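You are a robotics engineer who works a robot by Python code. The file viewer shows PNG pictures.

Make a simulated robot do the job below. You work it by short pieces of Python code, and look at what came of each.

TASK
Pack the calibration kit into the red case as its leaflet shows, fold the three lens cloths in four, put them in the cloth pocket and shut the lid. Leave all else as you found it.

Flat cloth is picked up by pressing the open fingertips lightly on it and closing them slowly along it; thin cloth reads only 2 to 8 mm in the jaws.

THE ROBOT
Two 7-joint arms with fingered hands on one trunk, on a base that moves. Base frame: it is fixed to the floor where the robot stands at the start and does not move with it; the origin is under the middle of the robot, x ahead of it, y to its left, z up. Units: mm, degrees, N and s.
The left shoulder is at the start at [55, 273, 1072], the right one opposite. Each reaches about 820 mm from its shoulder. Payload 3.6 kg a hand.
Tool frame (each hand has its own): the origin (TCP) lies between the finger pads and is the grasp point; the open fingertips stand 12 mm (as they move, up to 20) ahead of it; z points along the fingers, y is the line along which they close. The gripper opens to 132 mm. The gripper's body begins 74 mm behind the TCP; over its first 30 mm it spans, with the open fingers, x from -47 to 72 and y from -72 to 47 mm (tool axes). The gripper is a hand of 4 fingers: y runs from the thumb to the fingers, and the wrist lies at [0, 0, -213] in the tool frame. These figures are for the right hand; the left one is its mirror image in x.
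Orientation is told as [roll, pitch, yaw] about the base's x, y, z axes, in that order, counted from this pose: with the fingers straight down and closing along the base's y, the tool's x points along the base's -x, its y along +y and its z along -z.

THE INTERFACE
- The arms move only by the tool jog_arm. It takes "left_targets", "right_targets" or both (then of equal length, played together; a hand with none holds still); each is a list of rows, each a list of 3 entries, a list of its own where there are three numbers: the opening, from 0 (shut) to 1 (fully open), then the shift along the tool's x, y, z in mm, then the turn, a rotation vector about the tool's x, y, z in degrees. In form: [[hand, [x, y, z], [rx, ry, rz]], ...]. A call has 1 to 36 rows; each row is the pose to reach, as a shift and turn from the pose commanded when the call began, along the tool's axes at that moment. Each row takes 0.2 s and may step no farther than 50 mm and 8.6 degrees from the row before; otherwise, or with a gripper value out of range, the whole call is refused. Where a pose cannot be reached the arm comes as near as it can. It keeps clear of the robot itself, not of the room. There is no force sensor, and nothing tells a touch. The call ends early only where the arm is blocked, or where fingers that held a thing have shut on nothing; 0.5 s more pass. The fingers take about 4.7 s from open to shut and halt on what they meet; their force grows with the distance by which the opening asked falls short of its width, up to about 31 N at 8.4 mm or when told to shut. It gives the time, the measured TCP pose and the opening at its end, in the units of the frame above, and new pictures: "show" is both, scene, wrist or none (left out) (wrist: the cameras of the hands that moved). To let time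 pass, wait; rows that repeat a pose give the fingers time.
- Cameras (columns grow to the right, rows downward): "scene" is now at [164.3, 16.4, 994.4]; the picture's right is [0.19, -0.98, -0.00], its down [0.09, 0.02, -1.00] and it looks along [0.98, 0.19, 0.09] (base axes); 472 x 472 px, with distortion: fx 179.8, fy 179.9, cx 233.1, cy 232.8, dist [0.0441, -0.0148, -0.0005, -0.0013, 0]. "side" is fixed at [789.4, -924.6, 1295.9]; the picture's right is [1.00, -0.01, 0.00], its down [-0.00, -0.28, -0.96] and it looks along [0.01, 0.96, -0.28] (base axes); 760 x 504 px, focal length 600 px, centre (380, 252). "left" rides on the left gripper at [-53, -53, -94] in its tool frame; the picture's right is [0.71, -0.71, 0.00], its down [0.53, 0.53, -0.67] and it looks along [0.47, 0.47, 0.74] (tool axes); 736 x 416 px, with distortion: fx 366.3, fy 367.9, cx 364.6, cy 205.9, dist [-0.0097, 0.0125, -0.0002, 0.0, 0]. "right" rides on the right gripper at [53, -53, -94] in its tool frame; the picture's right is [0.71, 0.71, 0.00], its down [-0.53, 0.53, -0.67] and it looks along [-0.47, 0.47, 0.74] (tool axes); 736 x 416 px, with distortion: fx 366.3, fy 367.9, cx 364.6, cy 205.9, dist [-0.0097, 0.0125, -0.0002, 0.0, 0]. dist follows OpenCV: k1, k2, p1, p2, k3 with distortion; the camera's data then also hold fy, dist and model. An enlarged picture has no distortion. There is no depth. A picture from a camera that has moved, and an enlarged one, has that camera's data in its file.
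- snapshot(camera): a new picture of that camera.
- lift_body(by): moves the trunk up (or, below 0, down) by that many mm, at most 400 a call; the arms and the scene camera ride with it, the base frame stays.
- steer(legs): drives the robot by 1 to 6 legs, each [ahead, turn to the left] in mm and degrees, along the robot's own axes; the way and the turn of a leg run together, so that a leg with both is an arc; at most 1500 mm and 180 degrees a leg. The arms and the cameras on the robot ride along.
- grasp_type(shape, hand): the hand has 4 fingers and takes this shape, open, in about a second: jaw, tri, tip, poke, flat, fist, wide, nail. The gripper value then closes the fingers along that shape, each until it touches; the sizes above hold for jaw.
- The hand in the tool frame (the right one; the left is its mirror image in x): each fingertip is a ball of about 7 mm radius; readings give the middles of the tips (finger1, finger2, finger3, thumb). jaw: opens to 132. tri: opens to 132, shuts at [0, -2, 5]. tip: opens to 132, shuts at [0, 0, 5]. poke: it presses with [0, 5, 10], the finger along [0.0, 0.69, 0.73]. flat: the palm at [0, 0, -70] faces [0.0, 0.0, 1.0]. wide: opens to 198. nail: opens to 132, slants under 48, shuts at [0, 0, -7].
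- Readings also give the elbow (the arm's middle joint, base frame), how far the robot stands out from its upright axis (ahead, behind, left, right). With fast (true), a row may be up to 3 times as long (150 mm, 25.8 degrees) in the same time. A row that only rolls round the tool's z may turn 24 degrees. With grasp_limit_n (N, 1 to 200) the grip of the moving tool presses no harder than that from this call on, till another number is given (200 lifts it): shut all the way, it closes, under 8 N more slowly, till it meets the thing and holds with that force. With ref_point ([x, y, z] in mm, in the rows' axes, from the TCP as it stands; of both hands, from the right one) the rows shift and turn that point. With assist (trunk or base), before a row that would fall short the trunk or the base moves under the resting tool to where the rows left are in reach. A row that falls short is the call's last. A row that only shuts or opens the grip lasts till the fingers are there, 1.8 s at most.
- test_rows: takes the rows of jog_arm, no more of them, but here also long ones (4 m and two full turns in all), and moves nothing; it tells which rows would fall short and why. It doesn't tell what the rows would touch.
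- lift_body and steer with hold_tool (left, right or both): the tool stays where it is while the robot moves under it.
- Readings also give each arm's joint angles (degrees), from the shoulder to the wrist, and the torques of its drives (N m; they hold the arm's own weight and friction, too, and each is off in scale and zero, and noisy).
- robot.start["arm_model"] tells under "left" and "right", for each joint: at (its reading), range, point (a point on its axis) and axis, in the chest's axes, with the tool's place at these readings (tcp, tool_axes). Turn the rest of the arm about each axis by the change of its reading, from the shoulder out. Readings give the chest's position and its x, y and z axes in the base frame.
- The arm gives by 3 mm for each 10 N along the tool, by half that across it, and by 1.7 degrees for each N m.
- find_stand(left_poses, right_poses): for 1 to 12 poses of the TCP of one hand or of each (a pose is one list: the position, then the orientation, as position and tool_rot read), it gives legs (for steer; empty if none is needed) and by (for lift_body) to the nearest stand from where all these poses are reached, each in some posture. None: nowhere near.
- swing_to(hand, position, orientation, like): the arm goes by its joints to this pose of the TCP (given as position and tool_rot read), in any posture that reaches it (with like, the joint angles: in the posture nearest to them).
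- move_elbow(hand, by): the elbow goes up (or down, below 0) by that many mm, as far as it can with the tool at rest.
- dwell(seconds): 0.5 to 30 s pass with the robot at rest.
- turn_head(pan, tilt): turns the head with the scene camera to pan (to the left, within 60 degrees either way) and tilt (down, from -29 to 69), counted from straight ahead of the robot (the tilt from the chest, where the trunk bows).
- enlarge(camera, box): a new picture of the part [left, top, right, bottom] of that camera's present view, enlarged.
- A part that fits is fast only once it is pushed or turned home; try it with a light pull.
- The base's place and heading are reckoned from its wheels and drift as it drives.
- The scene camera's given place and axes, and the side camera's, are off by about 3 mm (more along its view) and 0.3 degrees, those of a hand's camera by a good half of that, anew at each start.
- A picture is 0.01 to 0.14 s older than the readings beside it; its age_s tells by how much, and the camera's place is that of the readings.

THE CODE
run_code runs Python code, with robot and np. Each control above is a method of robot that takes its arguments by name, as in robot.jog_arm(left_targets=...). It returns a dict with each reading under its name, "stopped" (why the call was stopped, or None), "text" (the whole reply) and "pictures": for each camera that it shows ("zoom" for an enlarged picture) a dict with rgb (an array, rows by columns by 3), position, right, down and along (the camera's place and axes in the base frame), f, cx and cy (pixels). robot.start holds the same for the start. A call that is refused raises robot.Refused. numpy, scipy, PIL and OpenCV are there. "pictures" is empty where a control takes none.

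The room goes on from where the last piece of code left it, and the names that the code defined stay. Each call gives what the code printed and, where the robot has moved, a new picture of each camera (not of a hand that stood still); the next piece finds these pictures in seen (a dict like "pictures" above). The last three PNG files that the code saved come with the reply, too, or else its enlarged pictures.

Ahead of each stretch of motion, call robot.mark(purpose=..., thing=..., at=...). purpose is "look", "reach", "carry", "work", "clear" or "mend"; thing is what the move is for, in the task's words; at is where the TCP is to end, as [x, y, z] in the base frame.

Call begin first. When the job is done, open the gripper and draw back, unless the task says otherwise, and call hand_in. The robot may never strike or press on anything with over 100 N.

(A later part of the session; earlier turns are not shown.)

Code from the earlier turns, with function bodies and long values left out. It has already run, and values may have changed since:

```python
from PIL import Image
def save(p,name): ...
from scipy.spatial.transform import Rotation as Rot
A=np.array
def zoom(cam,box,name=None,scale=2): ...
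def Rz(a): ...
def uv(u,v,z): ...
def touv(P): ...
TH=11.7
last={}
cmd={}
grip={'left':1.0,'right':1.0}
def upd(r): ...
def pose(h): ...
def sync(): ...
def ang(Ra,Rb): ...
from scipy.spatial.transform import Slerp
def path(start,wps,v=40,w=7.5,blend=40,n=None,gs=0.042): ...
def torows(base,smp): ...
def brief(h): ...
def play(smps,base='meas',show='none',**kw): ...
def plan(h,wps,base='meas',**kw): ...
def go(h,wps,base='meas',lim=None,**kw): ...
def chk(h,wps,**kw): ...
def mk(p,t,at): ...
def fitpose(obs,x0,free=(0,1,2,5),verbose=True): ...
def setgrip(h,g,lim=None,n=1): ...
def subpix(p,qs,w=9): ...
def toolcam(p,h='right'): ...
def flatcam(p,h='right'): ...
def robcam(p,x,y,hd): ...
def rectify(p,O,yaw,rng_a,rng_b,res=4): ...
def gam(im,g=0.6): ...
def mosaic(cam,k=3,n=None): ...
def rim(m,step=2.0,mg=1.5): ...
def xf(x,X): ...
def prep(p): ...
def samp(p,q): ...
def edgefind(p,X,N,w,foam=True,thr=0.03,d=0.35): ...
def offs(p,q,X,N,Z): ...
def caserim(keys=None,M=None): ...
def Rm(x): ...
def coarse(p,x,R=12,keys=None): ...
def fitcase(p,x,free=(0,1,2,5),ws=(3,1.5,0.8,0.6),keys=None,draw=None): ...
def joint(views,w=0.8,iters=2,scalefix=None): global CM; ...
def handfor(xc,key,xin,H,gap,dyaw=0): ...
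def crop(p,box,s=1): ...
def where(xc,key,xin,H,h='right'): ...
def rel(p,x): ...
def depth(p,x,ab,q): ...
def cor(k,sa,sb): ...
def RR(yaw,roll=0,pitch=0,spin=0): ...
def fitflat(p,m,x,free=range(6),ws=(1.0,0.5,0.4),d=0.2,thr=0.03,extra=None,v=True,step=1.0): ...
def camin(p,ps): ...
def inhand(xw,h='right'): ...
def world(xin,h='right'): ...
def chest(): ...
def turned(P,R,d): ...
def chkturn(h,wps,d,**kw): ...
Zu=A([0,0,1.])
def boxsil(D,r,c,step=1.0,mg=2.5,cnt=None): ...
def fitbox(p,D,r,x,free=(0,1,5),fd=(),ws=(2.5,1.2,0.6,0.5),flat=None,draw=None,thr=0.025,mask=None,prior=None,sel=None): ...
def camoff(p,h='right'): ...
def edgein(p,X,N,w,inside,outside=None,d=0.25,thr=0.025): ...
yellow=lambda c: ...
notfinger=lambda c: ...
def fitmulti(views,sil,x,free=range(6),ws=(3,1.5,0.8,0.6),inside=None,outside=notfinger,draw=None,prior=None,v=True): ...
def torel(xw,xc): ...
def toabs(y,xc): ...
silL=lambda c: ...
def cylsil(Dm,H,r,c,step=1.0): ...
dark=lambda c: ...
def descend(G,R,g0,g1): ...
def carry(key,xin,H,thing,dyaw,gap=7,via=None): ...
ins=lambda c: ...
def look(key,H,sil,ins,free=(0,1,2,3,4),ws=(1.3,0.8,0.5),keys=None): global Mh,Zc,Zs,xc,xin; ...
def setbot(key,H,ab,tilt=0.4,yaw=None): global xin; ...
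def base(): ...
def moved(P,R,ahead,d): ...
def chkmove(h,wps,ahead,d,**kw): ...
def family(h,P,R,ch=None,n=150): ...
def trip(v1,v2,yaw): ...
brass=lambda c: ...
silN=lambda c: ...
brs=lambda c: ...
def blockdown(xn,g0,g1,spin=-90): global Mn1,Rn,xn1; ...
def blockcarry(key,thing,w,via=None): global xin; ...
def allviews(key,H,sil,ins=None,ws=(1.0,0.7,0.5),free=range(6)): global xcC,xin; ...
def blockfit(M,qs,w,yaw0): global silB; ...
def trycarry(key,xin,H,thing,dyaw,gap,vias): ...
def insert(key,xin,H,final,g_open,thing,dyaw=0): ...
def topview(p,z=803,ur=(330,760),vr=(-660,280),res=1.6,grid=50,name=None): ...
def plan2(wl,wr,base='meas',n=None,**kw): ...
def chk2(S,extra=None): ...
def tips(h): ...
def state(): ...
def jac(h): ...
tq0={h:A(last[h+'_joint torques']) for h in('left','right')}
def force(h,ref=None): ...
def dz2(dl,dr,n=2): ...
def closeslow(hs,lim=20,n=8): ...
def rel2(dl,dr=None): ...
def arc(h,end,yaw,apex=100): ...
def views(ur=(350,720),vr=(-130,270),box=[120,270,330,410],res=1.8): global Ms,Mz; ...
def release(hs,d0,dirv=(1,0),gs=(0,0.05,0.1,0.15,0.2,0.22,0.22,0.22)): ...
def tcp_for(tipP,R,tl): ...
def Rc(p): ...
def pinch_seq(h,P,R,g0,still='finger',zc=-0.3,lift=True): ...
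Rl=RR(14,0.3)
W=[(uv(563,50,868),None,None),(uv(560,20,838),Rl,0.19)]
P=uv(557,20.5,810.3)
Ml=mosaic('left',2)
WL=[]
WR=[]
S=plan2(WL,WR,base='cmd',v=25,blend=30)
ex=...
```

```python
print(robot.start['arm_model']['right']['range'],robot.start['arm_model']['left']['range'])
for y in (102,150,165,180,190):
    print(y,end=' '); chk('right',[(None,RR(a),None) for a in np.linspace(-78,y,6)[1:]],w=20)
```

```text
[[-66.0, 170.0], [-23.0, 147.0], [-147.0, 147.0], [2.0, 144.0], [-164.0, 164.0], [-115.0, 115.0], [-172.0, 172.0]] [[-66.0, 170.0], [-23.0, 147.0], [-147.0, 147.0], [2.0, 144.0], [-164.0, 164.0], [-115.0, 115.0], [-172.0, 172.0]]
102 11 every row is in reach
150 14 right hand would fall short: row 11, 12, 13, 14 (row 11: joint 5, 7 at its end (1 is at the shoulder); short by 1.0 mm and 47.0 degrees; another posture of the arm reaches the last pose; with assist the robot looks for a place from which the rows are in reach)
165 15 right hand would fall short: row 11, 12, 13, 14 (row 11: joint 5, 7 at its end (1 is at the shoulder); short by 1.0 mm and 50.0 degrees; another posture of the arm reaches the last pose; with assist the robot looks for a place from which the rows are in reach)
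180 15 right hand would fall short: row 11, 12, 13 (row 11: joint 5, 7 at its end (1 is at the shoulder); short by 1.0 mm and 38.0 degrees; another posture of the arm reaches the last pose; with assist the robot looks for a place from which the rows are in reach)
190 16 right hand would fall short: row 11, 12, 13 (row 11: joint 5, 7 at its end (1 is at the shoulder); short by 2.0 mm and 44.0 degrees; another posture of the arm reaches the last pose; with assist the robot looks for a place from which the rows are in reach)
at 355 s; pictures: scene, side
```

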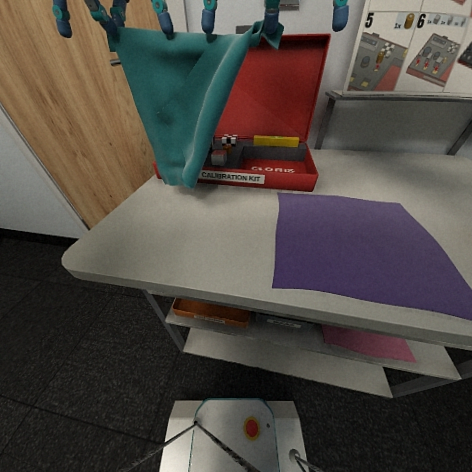

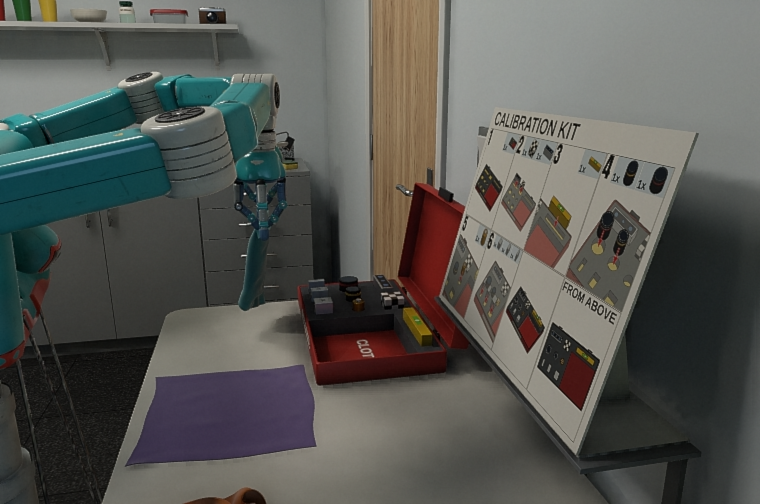

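```python
mk('mend','teal lens cloth',uv(600,-32,1052))
P0=cmd['right'][0]; P1=uv(600,-28,1052)
def spin_to(h,y0,y1,P1,n):
    P0=cmd[h][0]; ys=np.linspace(y0,y1,n+1)[1:]; 
    rows=[[grip[h],[float(x) for x in cmd[h][1].T@((P1-P0)*min(1,(i+1)/3))] if False else [0,0,0],[0,0,float(-(y-y0))]] for i,y in enumerate(ys)]
    return rows
go('right',[(P1,RR(-60),None)],base='cmd',n=3,blend=0)
rows=spin_to('right',-60,162,P1,13)
t=robot.test_rows(right_targets=rows)['text']; print(t[:300])
if 'every row' in t:
    r=upd(robot.jog_arm(right_targets=rows)); cmd['right']=(P1,RR(162)); brief('right')
qs=zoom('side',[150,180,350,380],'b.png',1.4)
qc=zoom('scene',[60,20,300,260],'a.png',2)
```

```text
right t 355.6 pos [593.4, 93.4, 1052.3] rot [0.2, 0.2, -60.0] w 9.5 q [98.6, 26.8, -64.8, 73.7, 96.0, -100.9, 60.1] stopped None
every row is in reach
right fingertips at the last pose, as now bent (base frame): [[665.0, 70.0, 1048.0], [591.0, 89.0, 1051.0], [522.0, 117.0, 1049.0], [595.0, 100.0, 1050.0]]
right t 358.7 pos [593.3, 93.9, 1052.1] rot [-0.3, -0.1, 162.0] w 9.2 q [97.5, 26.2, -63.0, 73.6, 94.5, -102.1, -161.8] stopped None
at 359 s; pictures: scene, right, side, b.png, a.png
```

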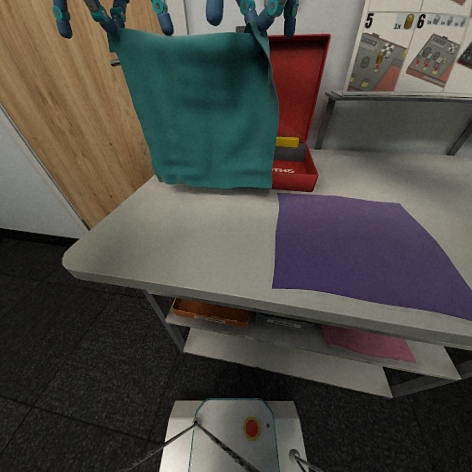

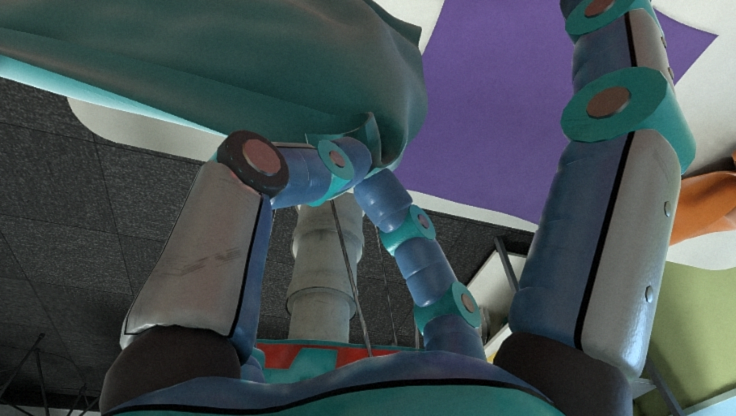

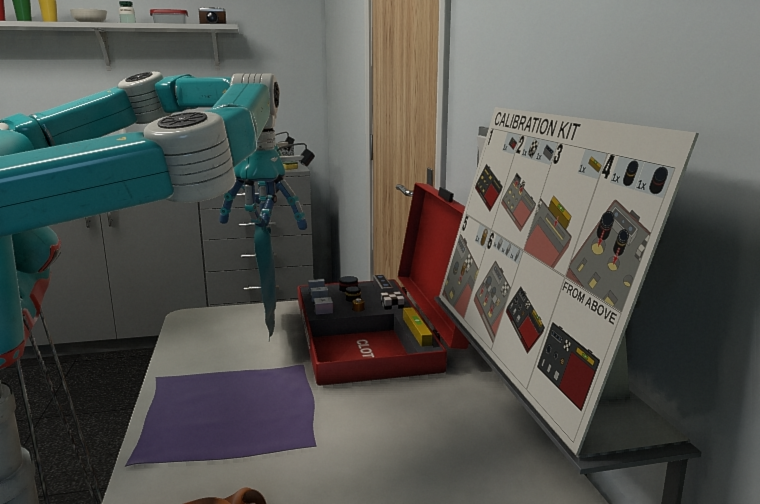

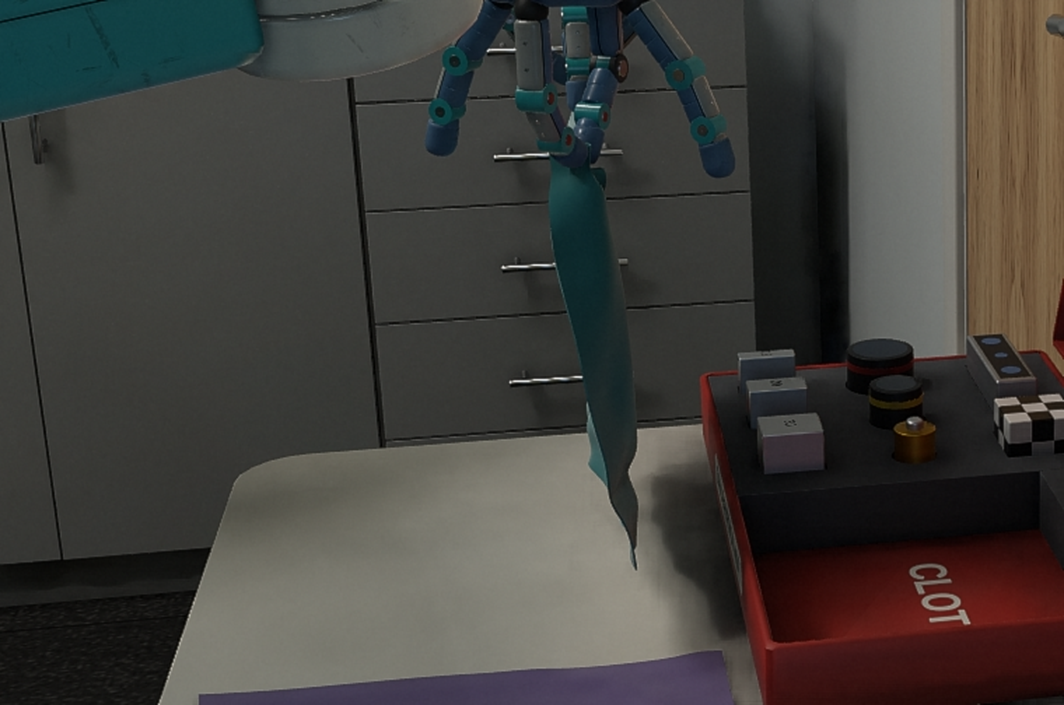

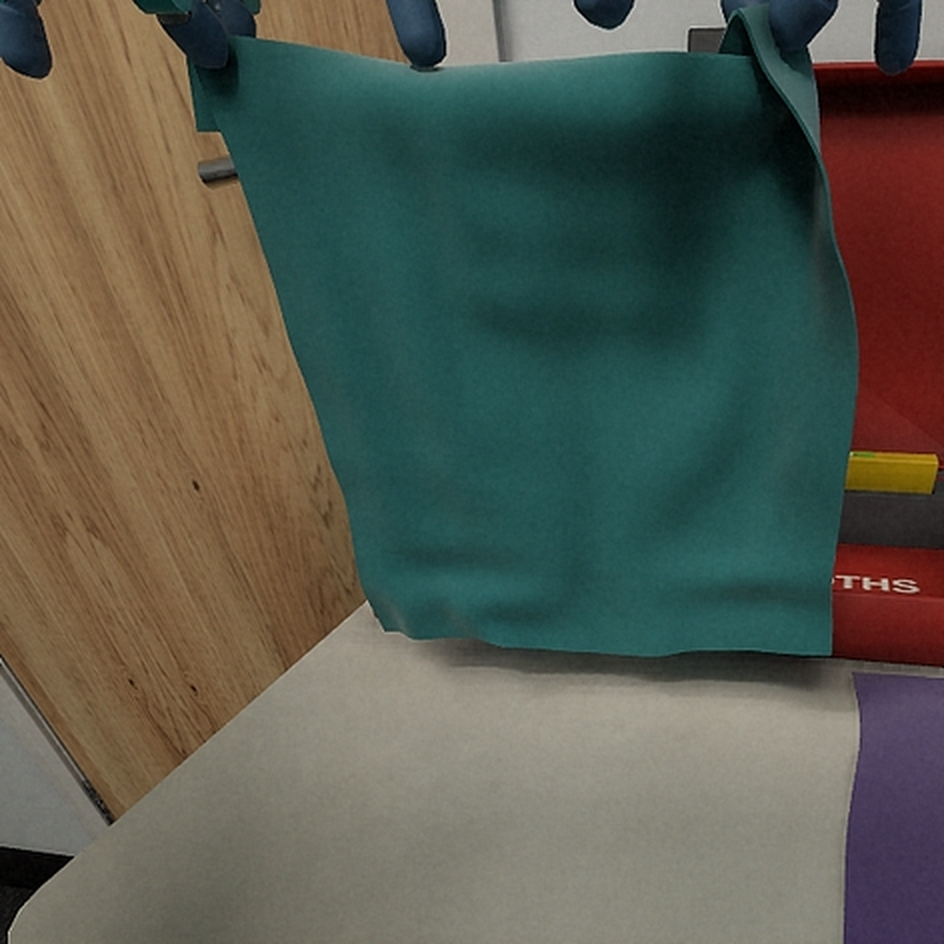

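```python
pts=[(586,1034),(542,1015),(482,975),(432,925),(405,885)]
WL=[(uv(u,170,z),None,None) for u,z in pts]
WR=[(uv(u,-36,z),RR(y),None) for (u,z),y in zip(pts,[163,167,175,185,190])]
S=plan2(WL,WR,base='cmd',v=22,blend=30)
if chk2(S):
    mk('work','teal lens cloth',uv(405,170,885))
    play(S,'cmd')
    views(ur=(380,680),vr=(-90,250),box=[130,260,310,390],res=2.2)
    Ml=mosaic('left',2); Mr=mosaic('right',2); Image.fromarray(np.vstack([Ml['rgb'],Mr['rgb']])).resize((1104,1248)).save('c.png')
```

```text
['every row is in reach']
left t 364.4 pos [362.7, 248.4, 885.3] rot [0.2, -0.2, 101.8] w 10.9 q [88.7, 61.6, -92.4, 131.5, -94.0, 71.1, 77.7] stopped None
right t 364.4 pos [403.5, 46.6, 885.2] rot [-0.3, -0.1, -170.0] w 9.2 q [81.8, 22.3, -75.6, 115.3, 80.8, -89.8, -150.1] stopped None
at 364 s; pictures: scene, right, left, side, b.png, a.png, c.png
```

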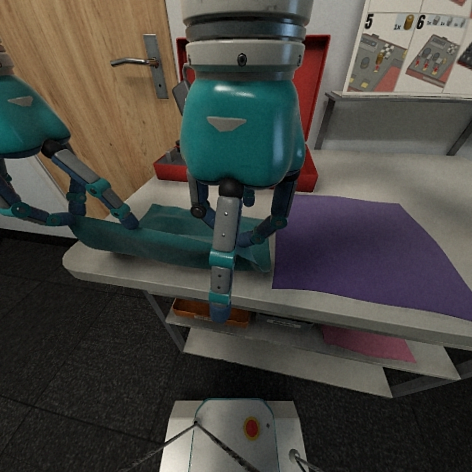

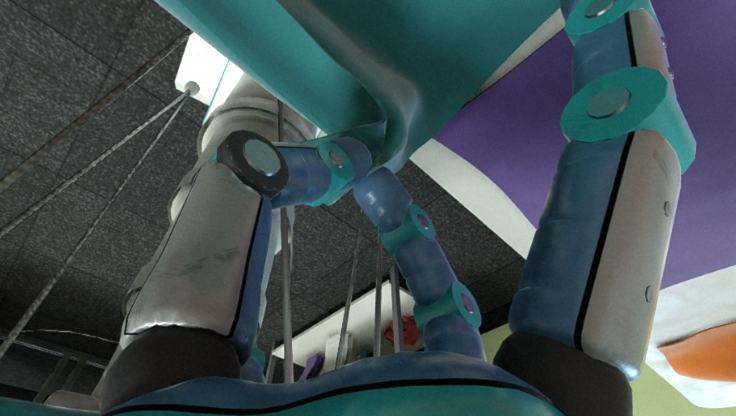

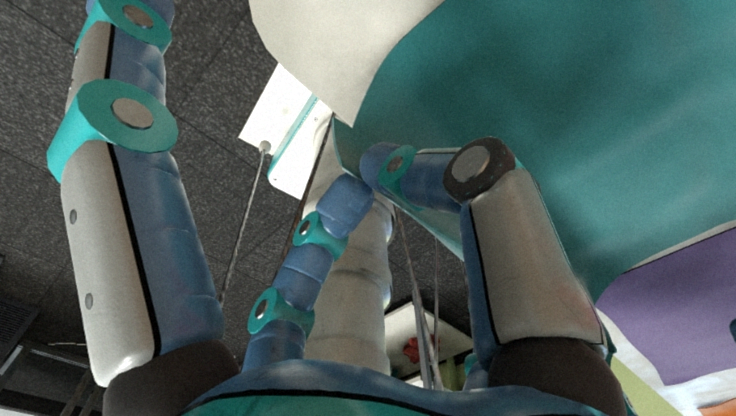

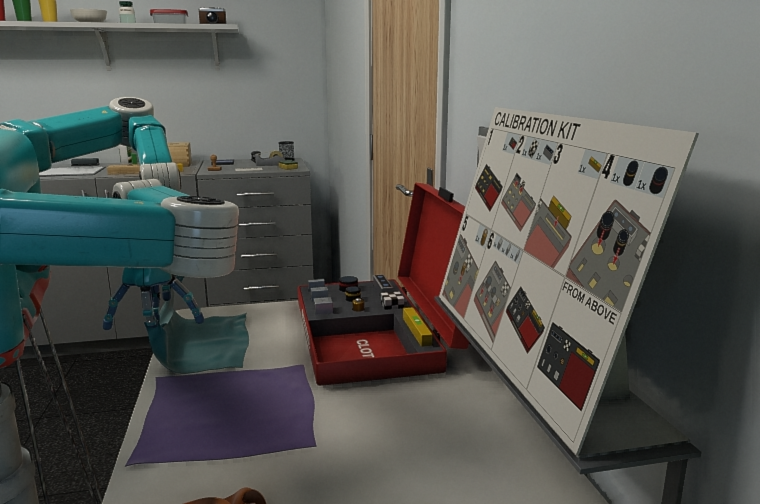

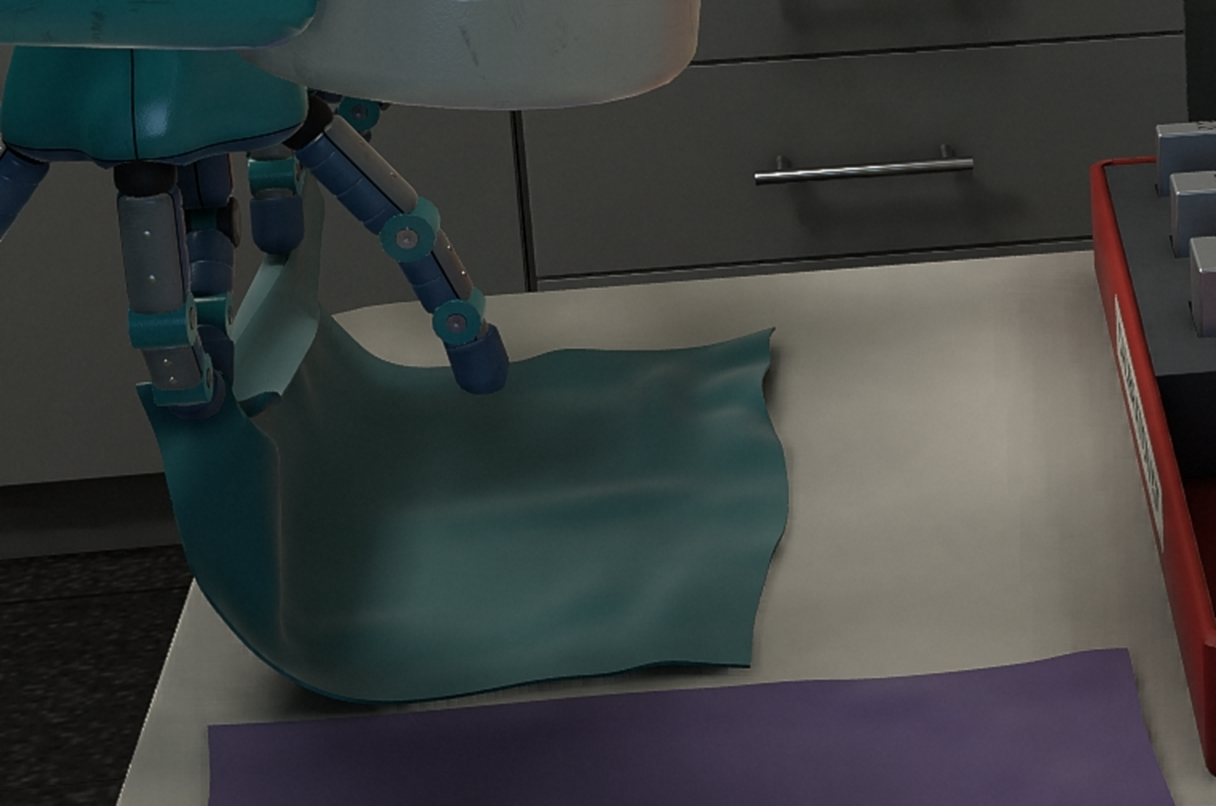

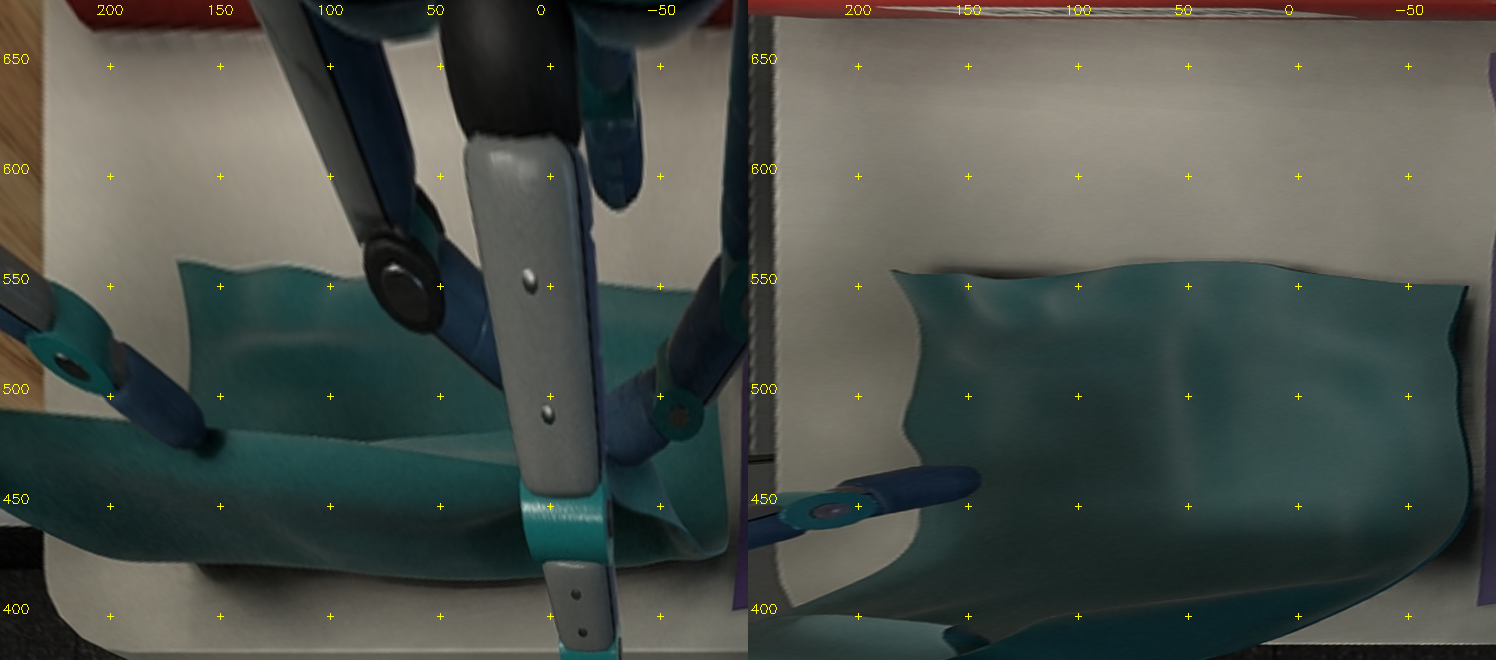

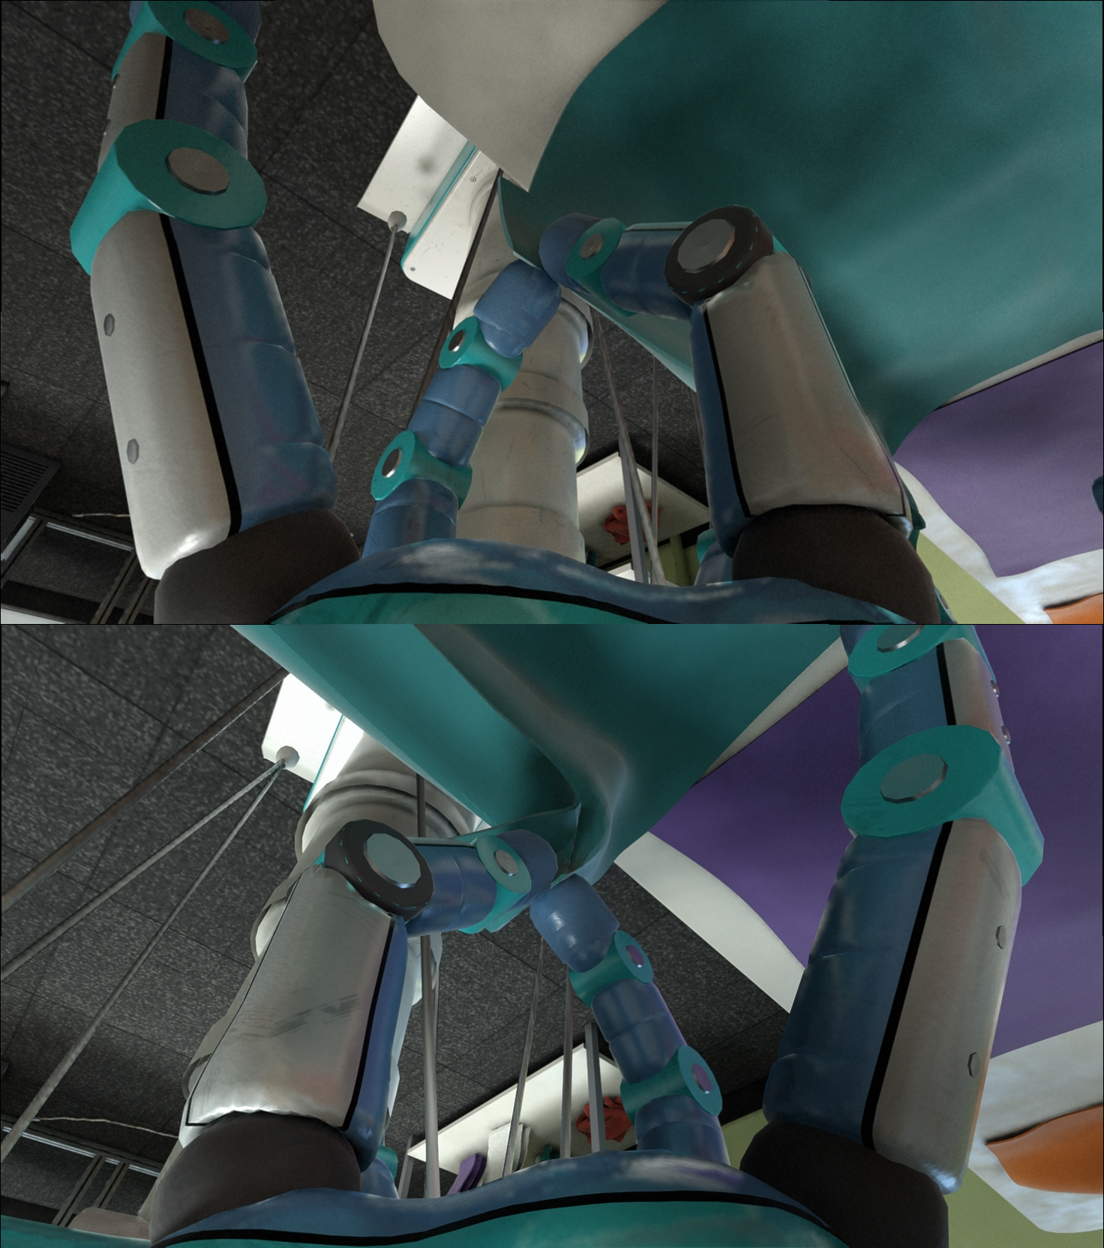

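```python
WL=arc('left',(527,161,822),101.7); WR=arc('right',(524,-50,824),182)
S=plan2(WL,WR,base='cmd',v=18,blend=20)
if chk2(S):
    mk('work','teal lens cloth',uv(527,161,822))
    play(S,'cmd')
    views(ur=(380,680),vr=(-90,250),box=[130,260,310,390],res=2.2)
    Ml=mosaic('left',2); Mr=mosaic('right',2); Image.fromarray(np.vstack([Ml['rgb'],Mr['rgb']])).resize((1104,1248)).save('c.png')
```

```text
['every row is in reach']
left t 367.2 pos [484.3, 263.2, 823.1] rot [0.3, 0.0, 101.7] w 10.9 q [83.8, 46.1, -93.4, 99.1, -92.1, 67.9, 59.7] stopped None
right t 367.2 pos [523.5, 57.7, 825.2] rot [-0.4, -0.2, -177.9] w 9.2 q [76.0, 26.6, -77.8, 95.2, 77.1, -83.1, -166.9] stopped None
at 367 s; pictures: scene, right, left, side, b.png, a.png, c.png
```

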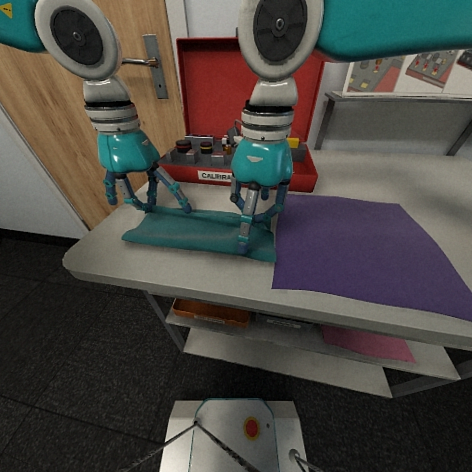

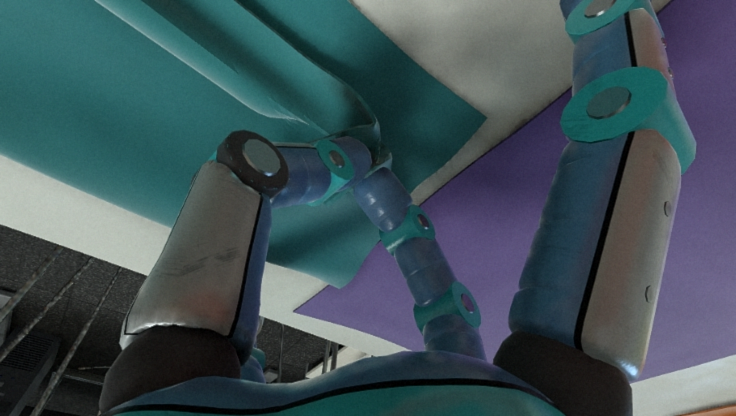

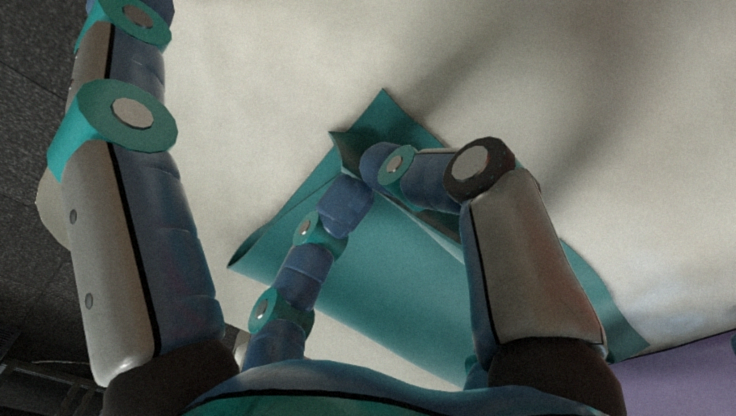

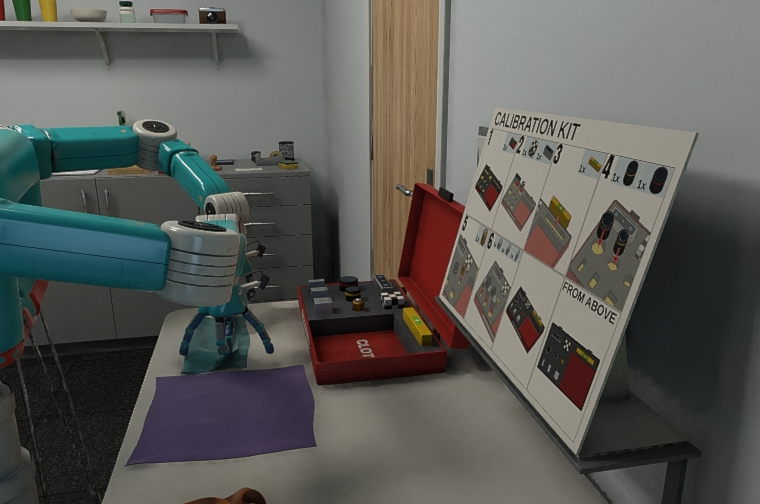

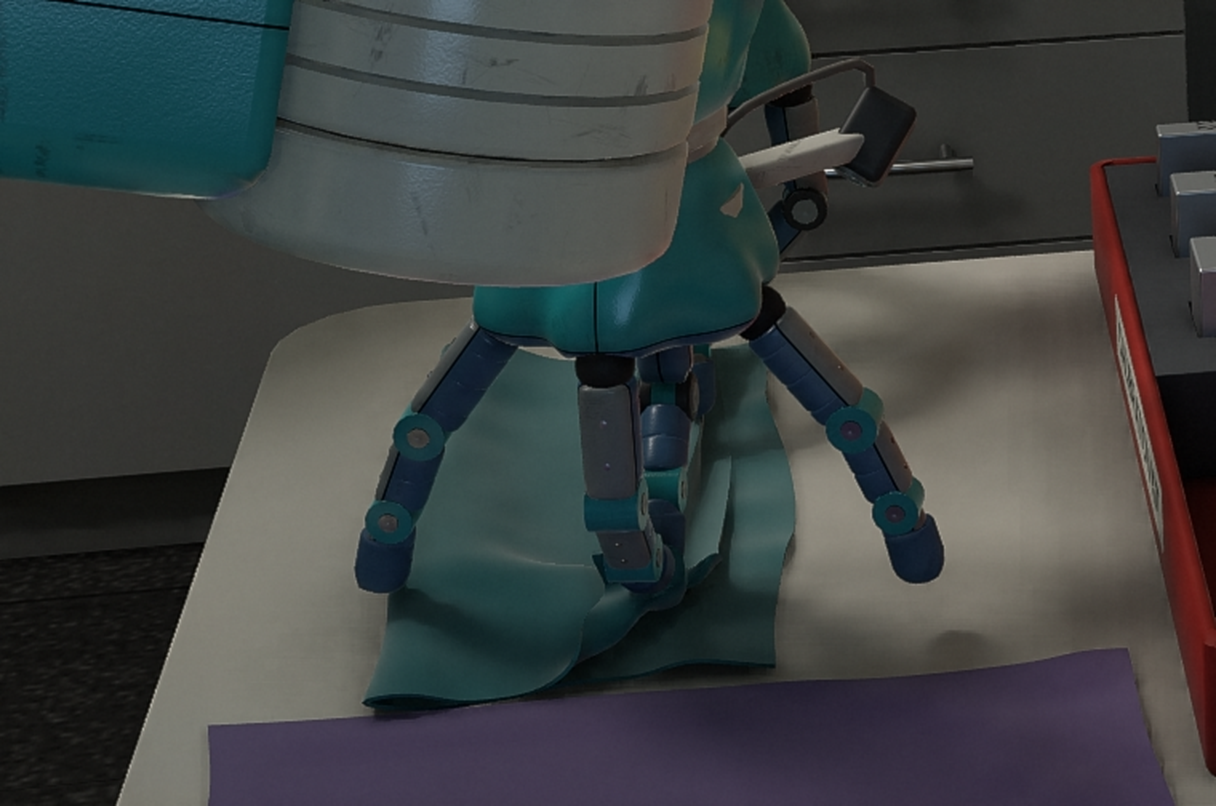

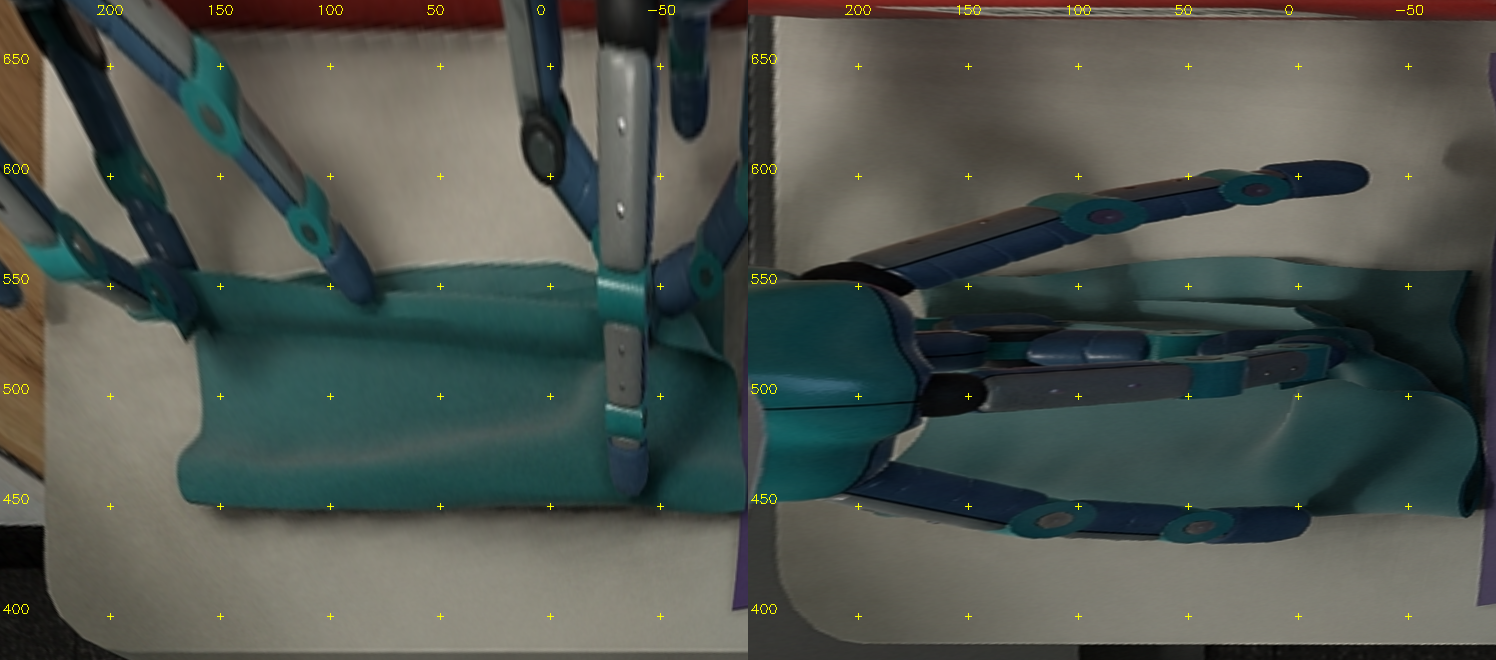

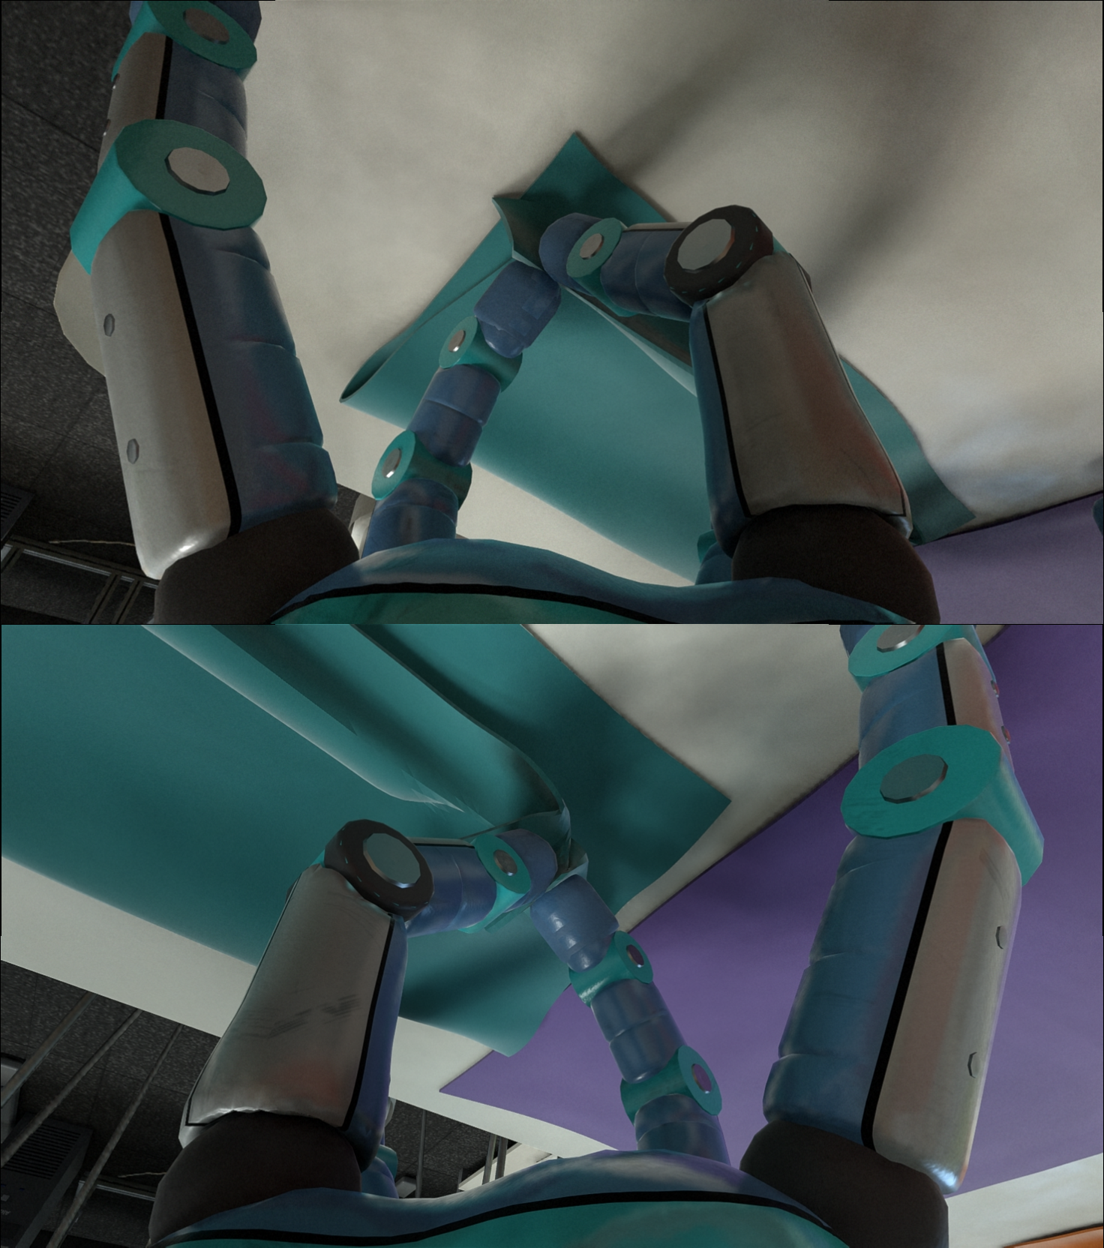

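```python
def rel_seq(h,dirv,d0=0,R1=None,prof=((0,0),(2,0),(6,1),(11,4),(17,10),(22,20),(25,33),(26,42)),gs=(0,0.05,0.1,0.15,0.2,0.22,0.22,0.22)):
    P,R=cmd[h]; dv=Rz(TH)@A([dirv[0],dirv[1],0.]); sl=Slerp([0,1],Rot.from_matrix([R,R if R1 is None else R1]))
    return [(P+dv*(d0+f_)+Zu*z,sl((i+1)/len(gs)).as_matrix(),g) for i,((f_,z),g) in enumerate(zip(prof,gs))]
SL=rel_seq('left',(1,0),-4)
SR=rel_seq('right',(0.72,-0.69),0,RR(168),prof=((0,0),(2,-1),(7,-1),(14,1),(22,6),(30,16),(35,30),(37,42)))
mk('clear','teal lens cloth',uv(520,60,890))
SL+=path(SL[-1],[(uv(520,90,895),RR(60),None)],n=7); SR+=path(SR[-1],[(uv(500,-250,905),RR(125),None)],n=7)
S={'left':SL,'right':SR}
if chk2(S):
    play(S,'cmd')
    views(ur=(380,680),vr=(-110,250),box=[150,290,290,390],res=2.1)
    qc=zoom('scene',[100,170,300,290],'c.png',2.5)
```

```text
['every row is in reach']
left t 370.8 pos [491.8, 193.4, 895.3] rot [0.1, -0.1, 60.2] w 29.4 q [91.3, 40.5, -87.5, 101.6, -86.7, 75.6, 26.8] stopped None
right t 370.8 pos [540.0, -143.7, 904.6] rot [-0.2, -0.1, 124.8] w 28.8 q [67.8, 65.7, -65.2, 129.7, 85.2, -87.7, -115.4] stopped None
at 371 s; pictures: scene, right, left, side, b.png, a.png, c.png
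```

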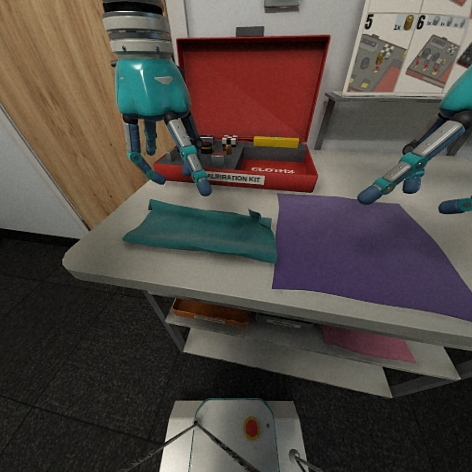

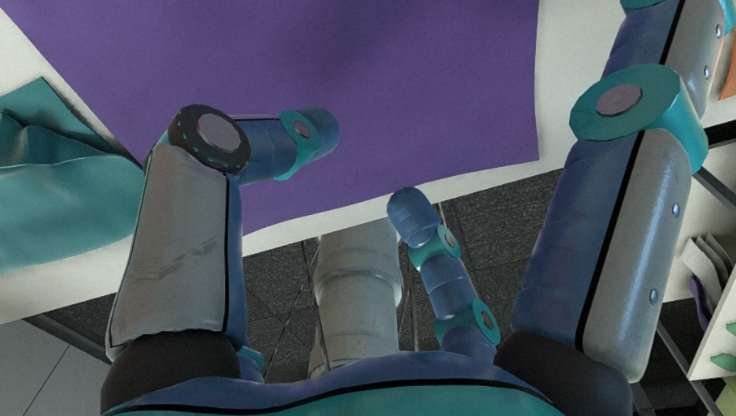

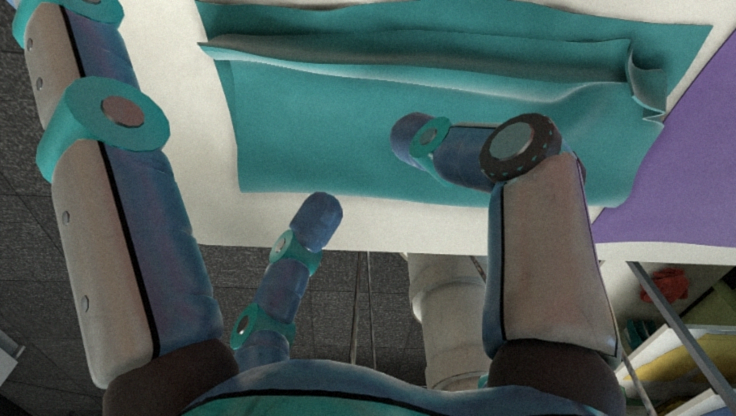

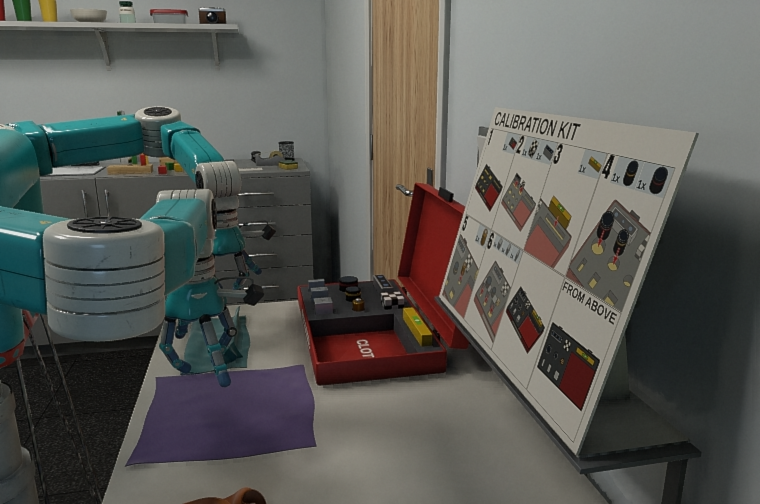

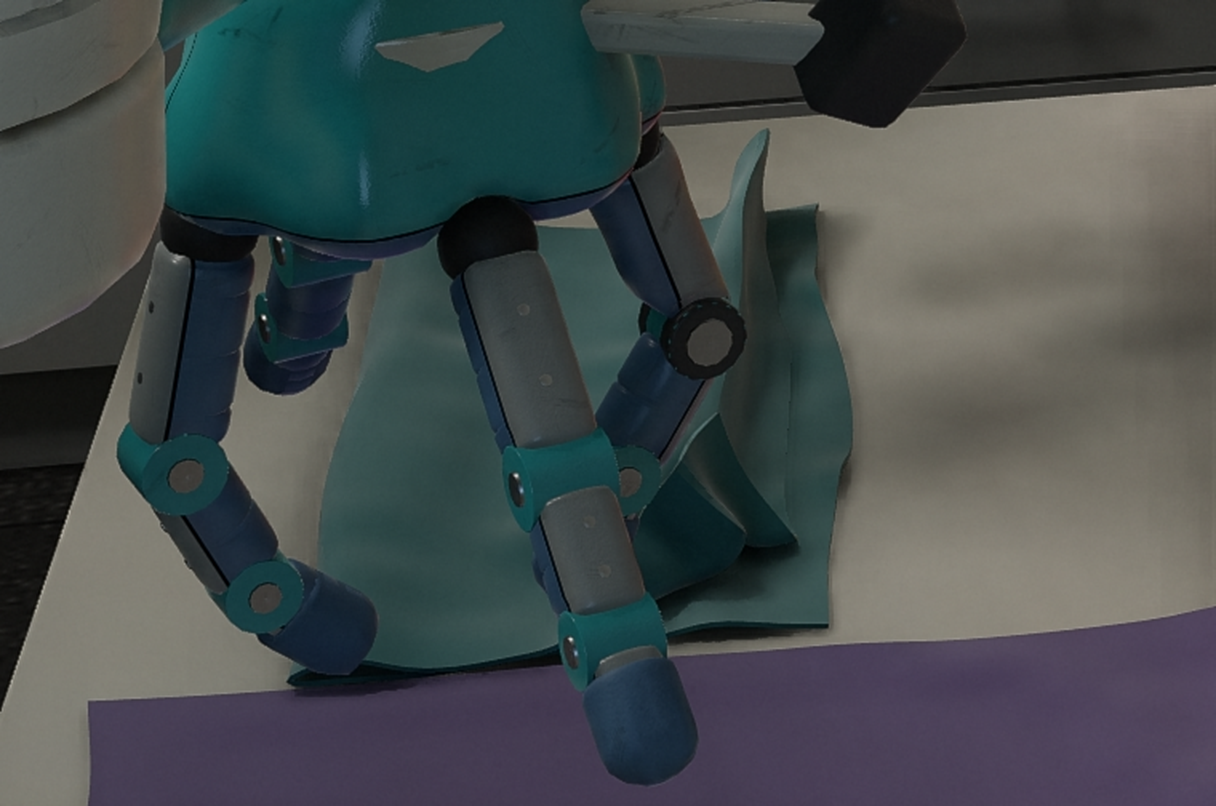

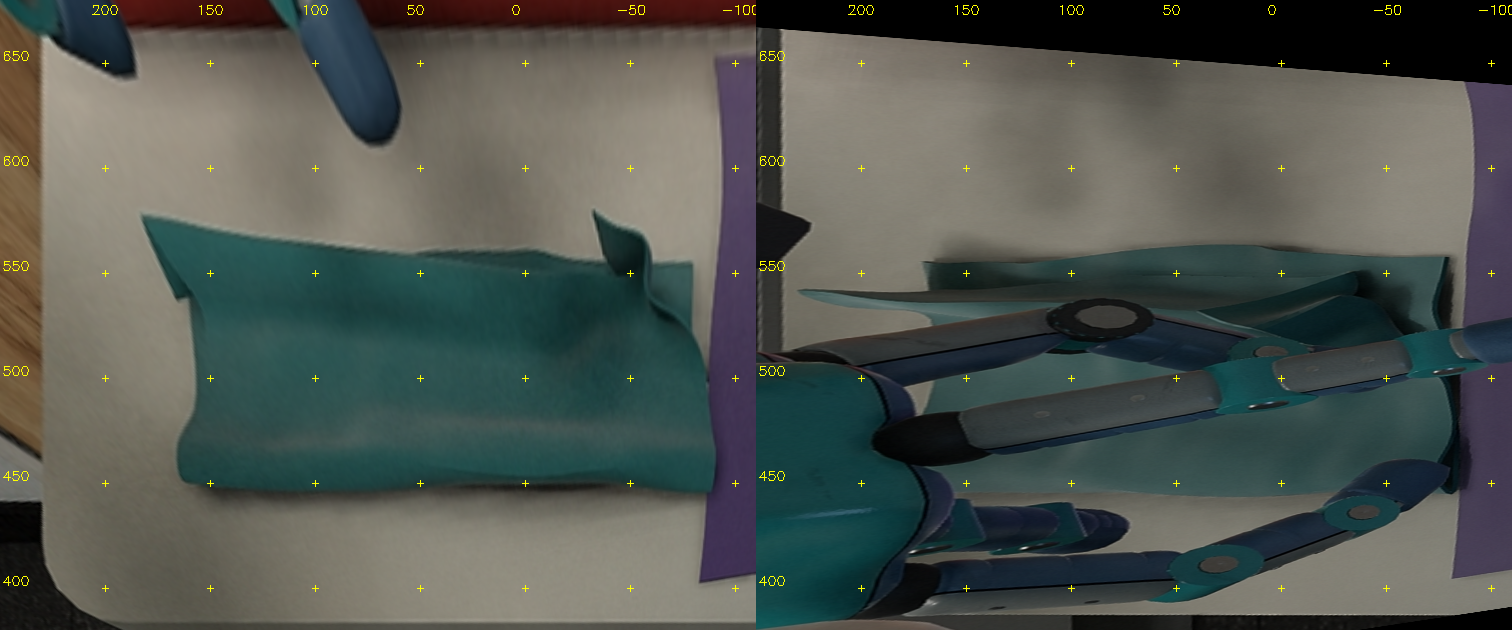

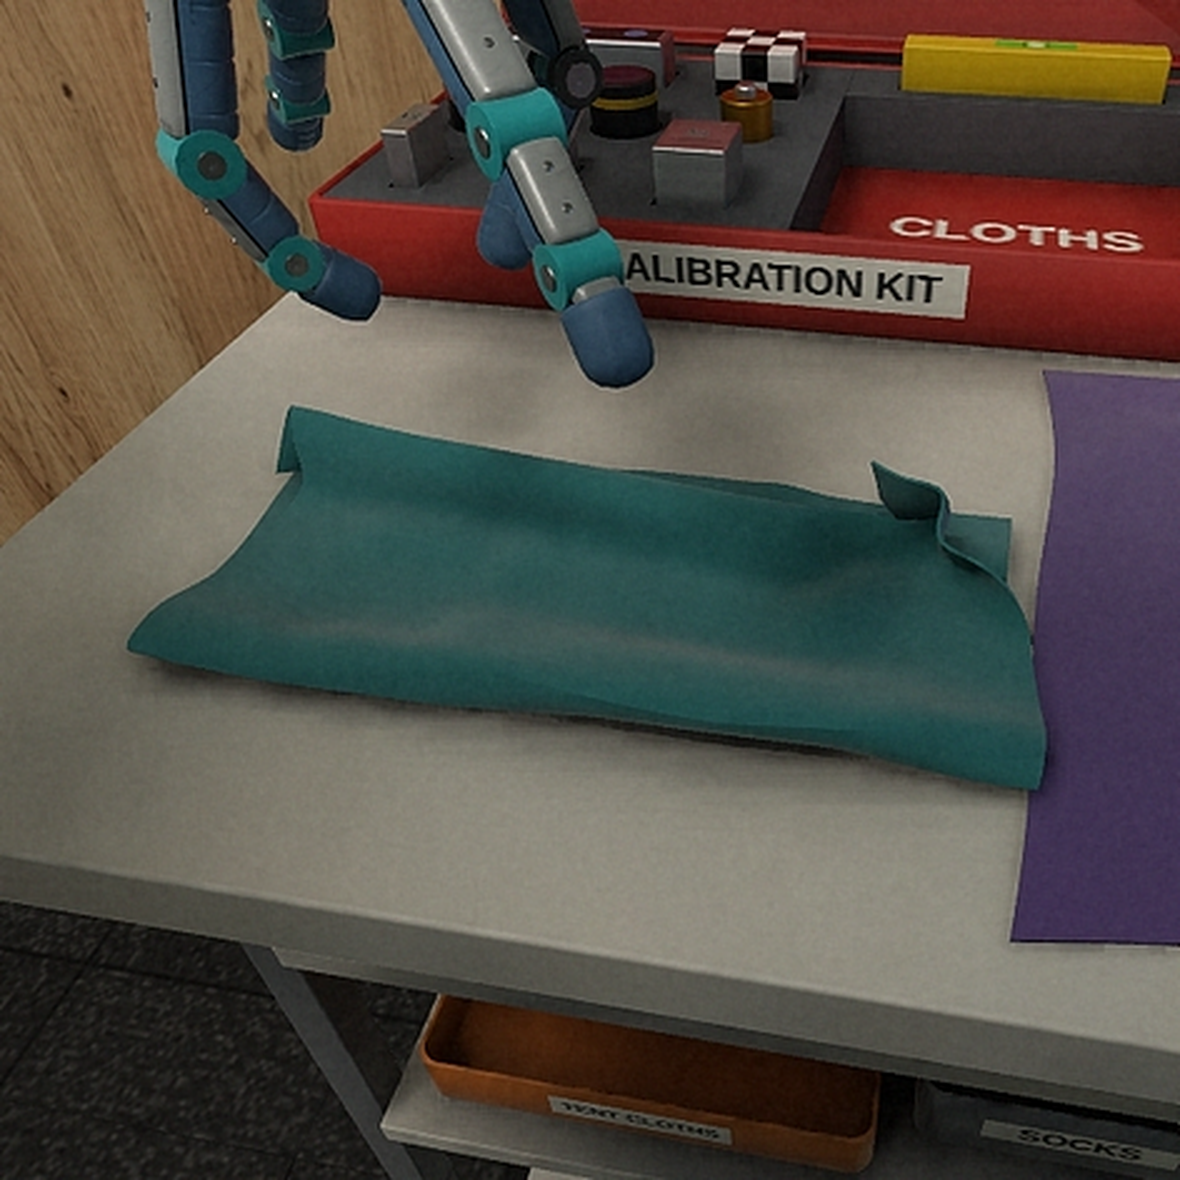

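```python
Ml=mosaic('left',2); Mr=mosaic('right',2)
Image.fromarray(Ml['rgb'][:600]).save('a.png')
qr=zoom('right',[0,50,240,290],'b.png',1.5)
topview(Ml,z=804,ur=(430,590),vr=(-110,200),res=4,grid=20,name='c.png');
```

```text
at 371 s; pictures: a.png, b.png, c.png
```

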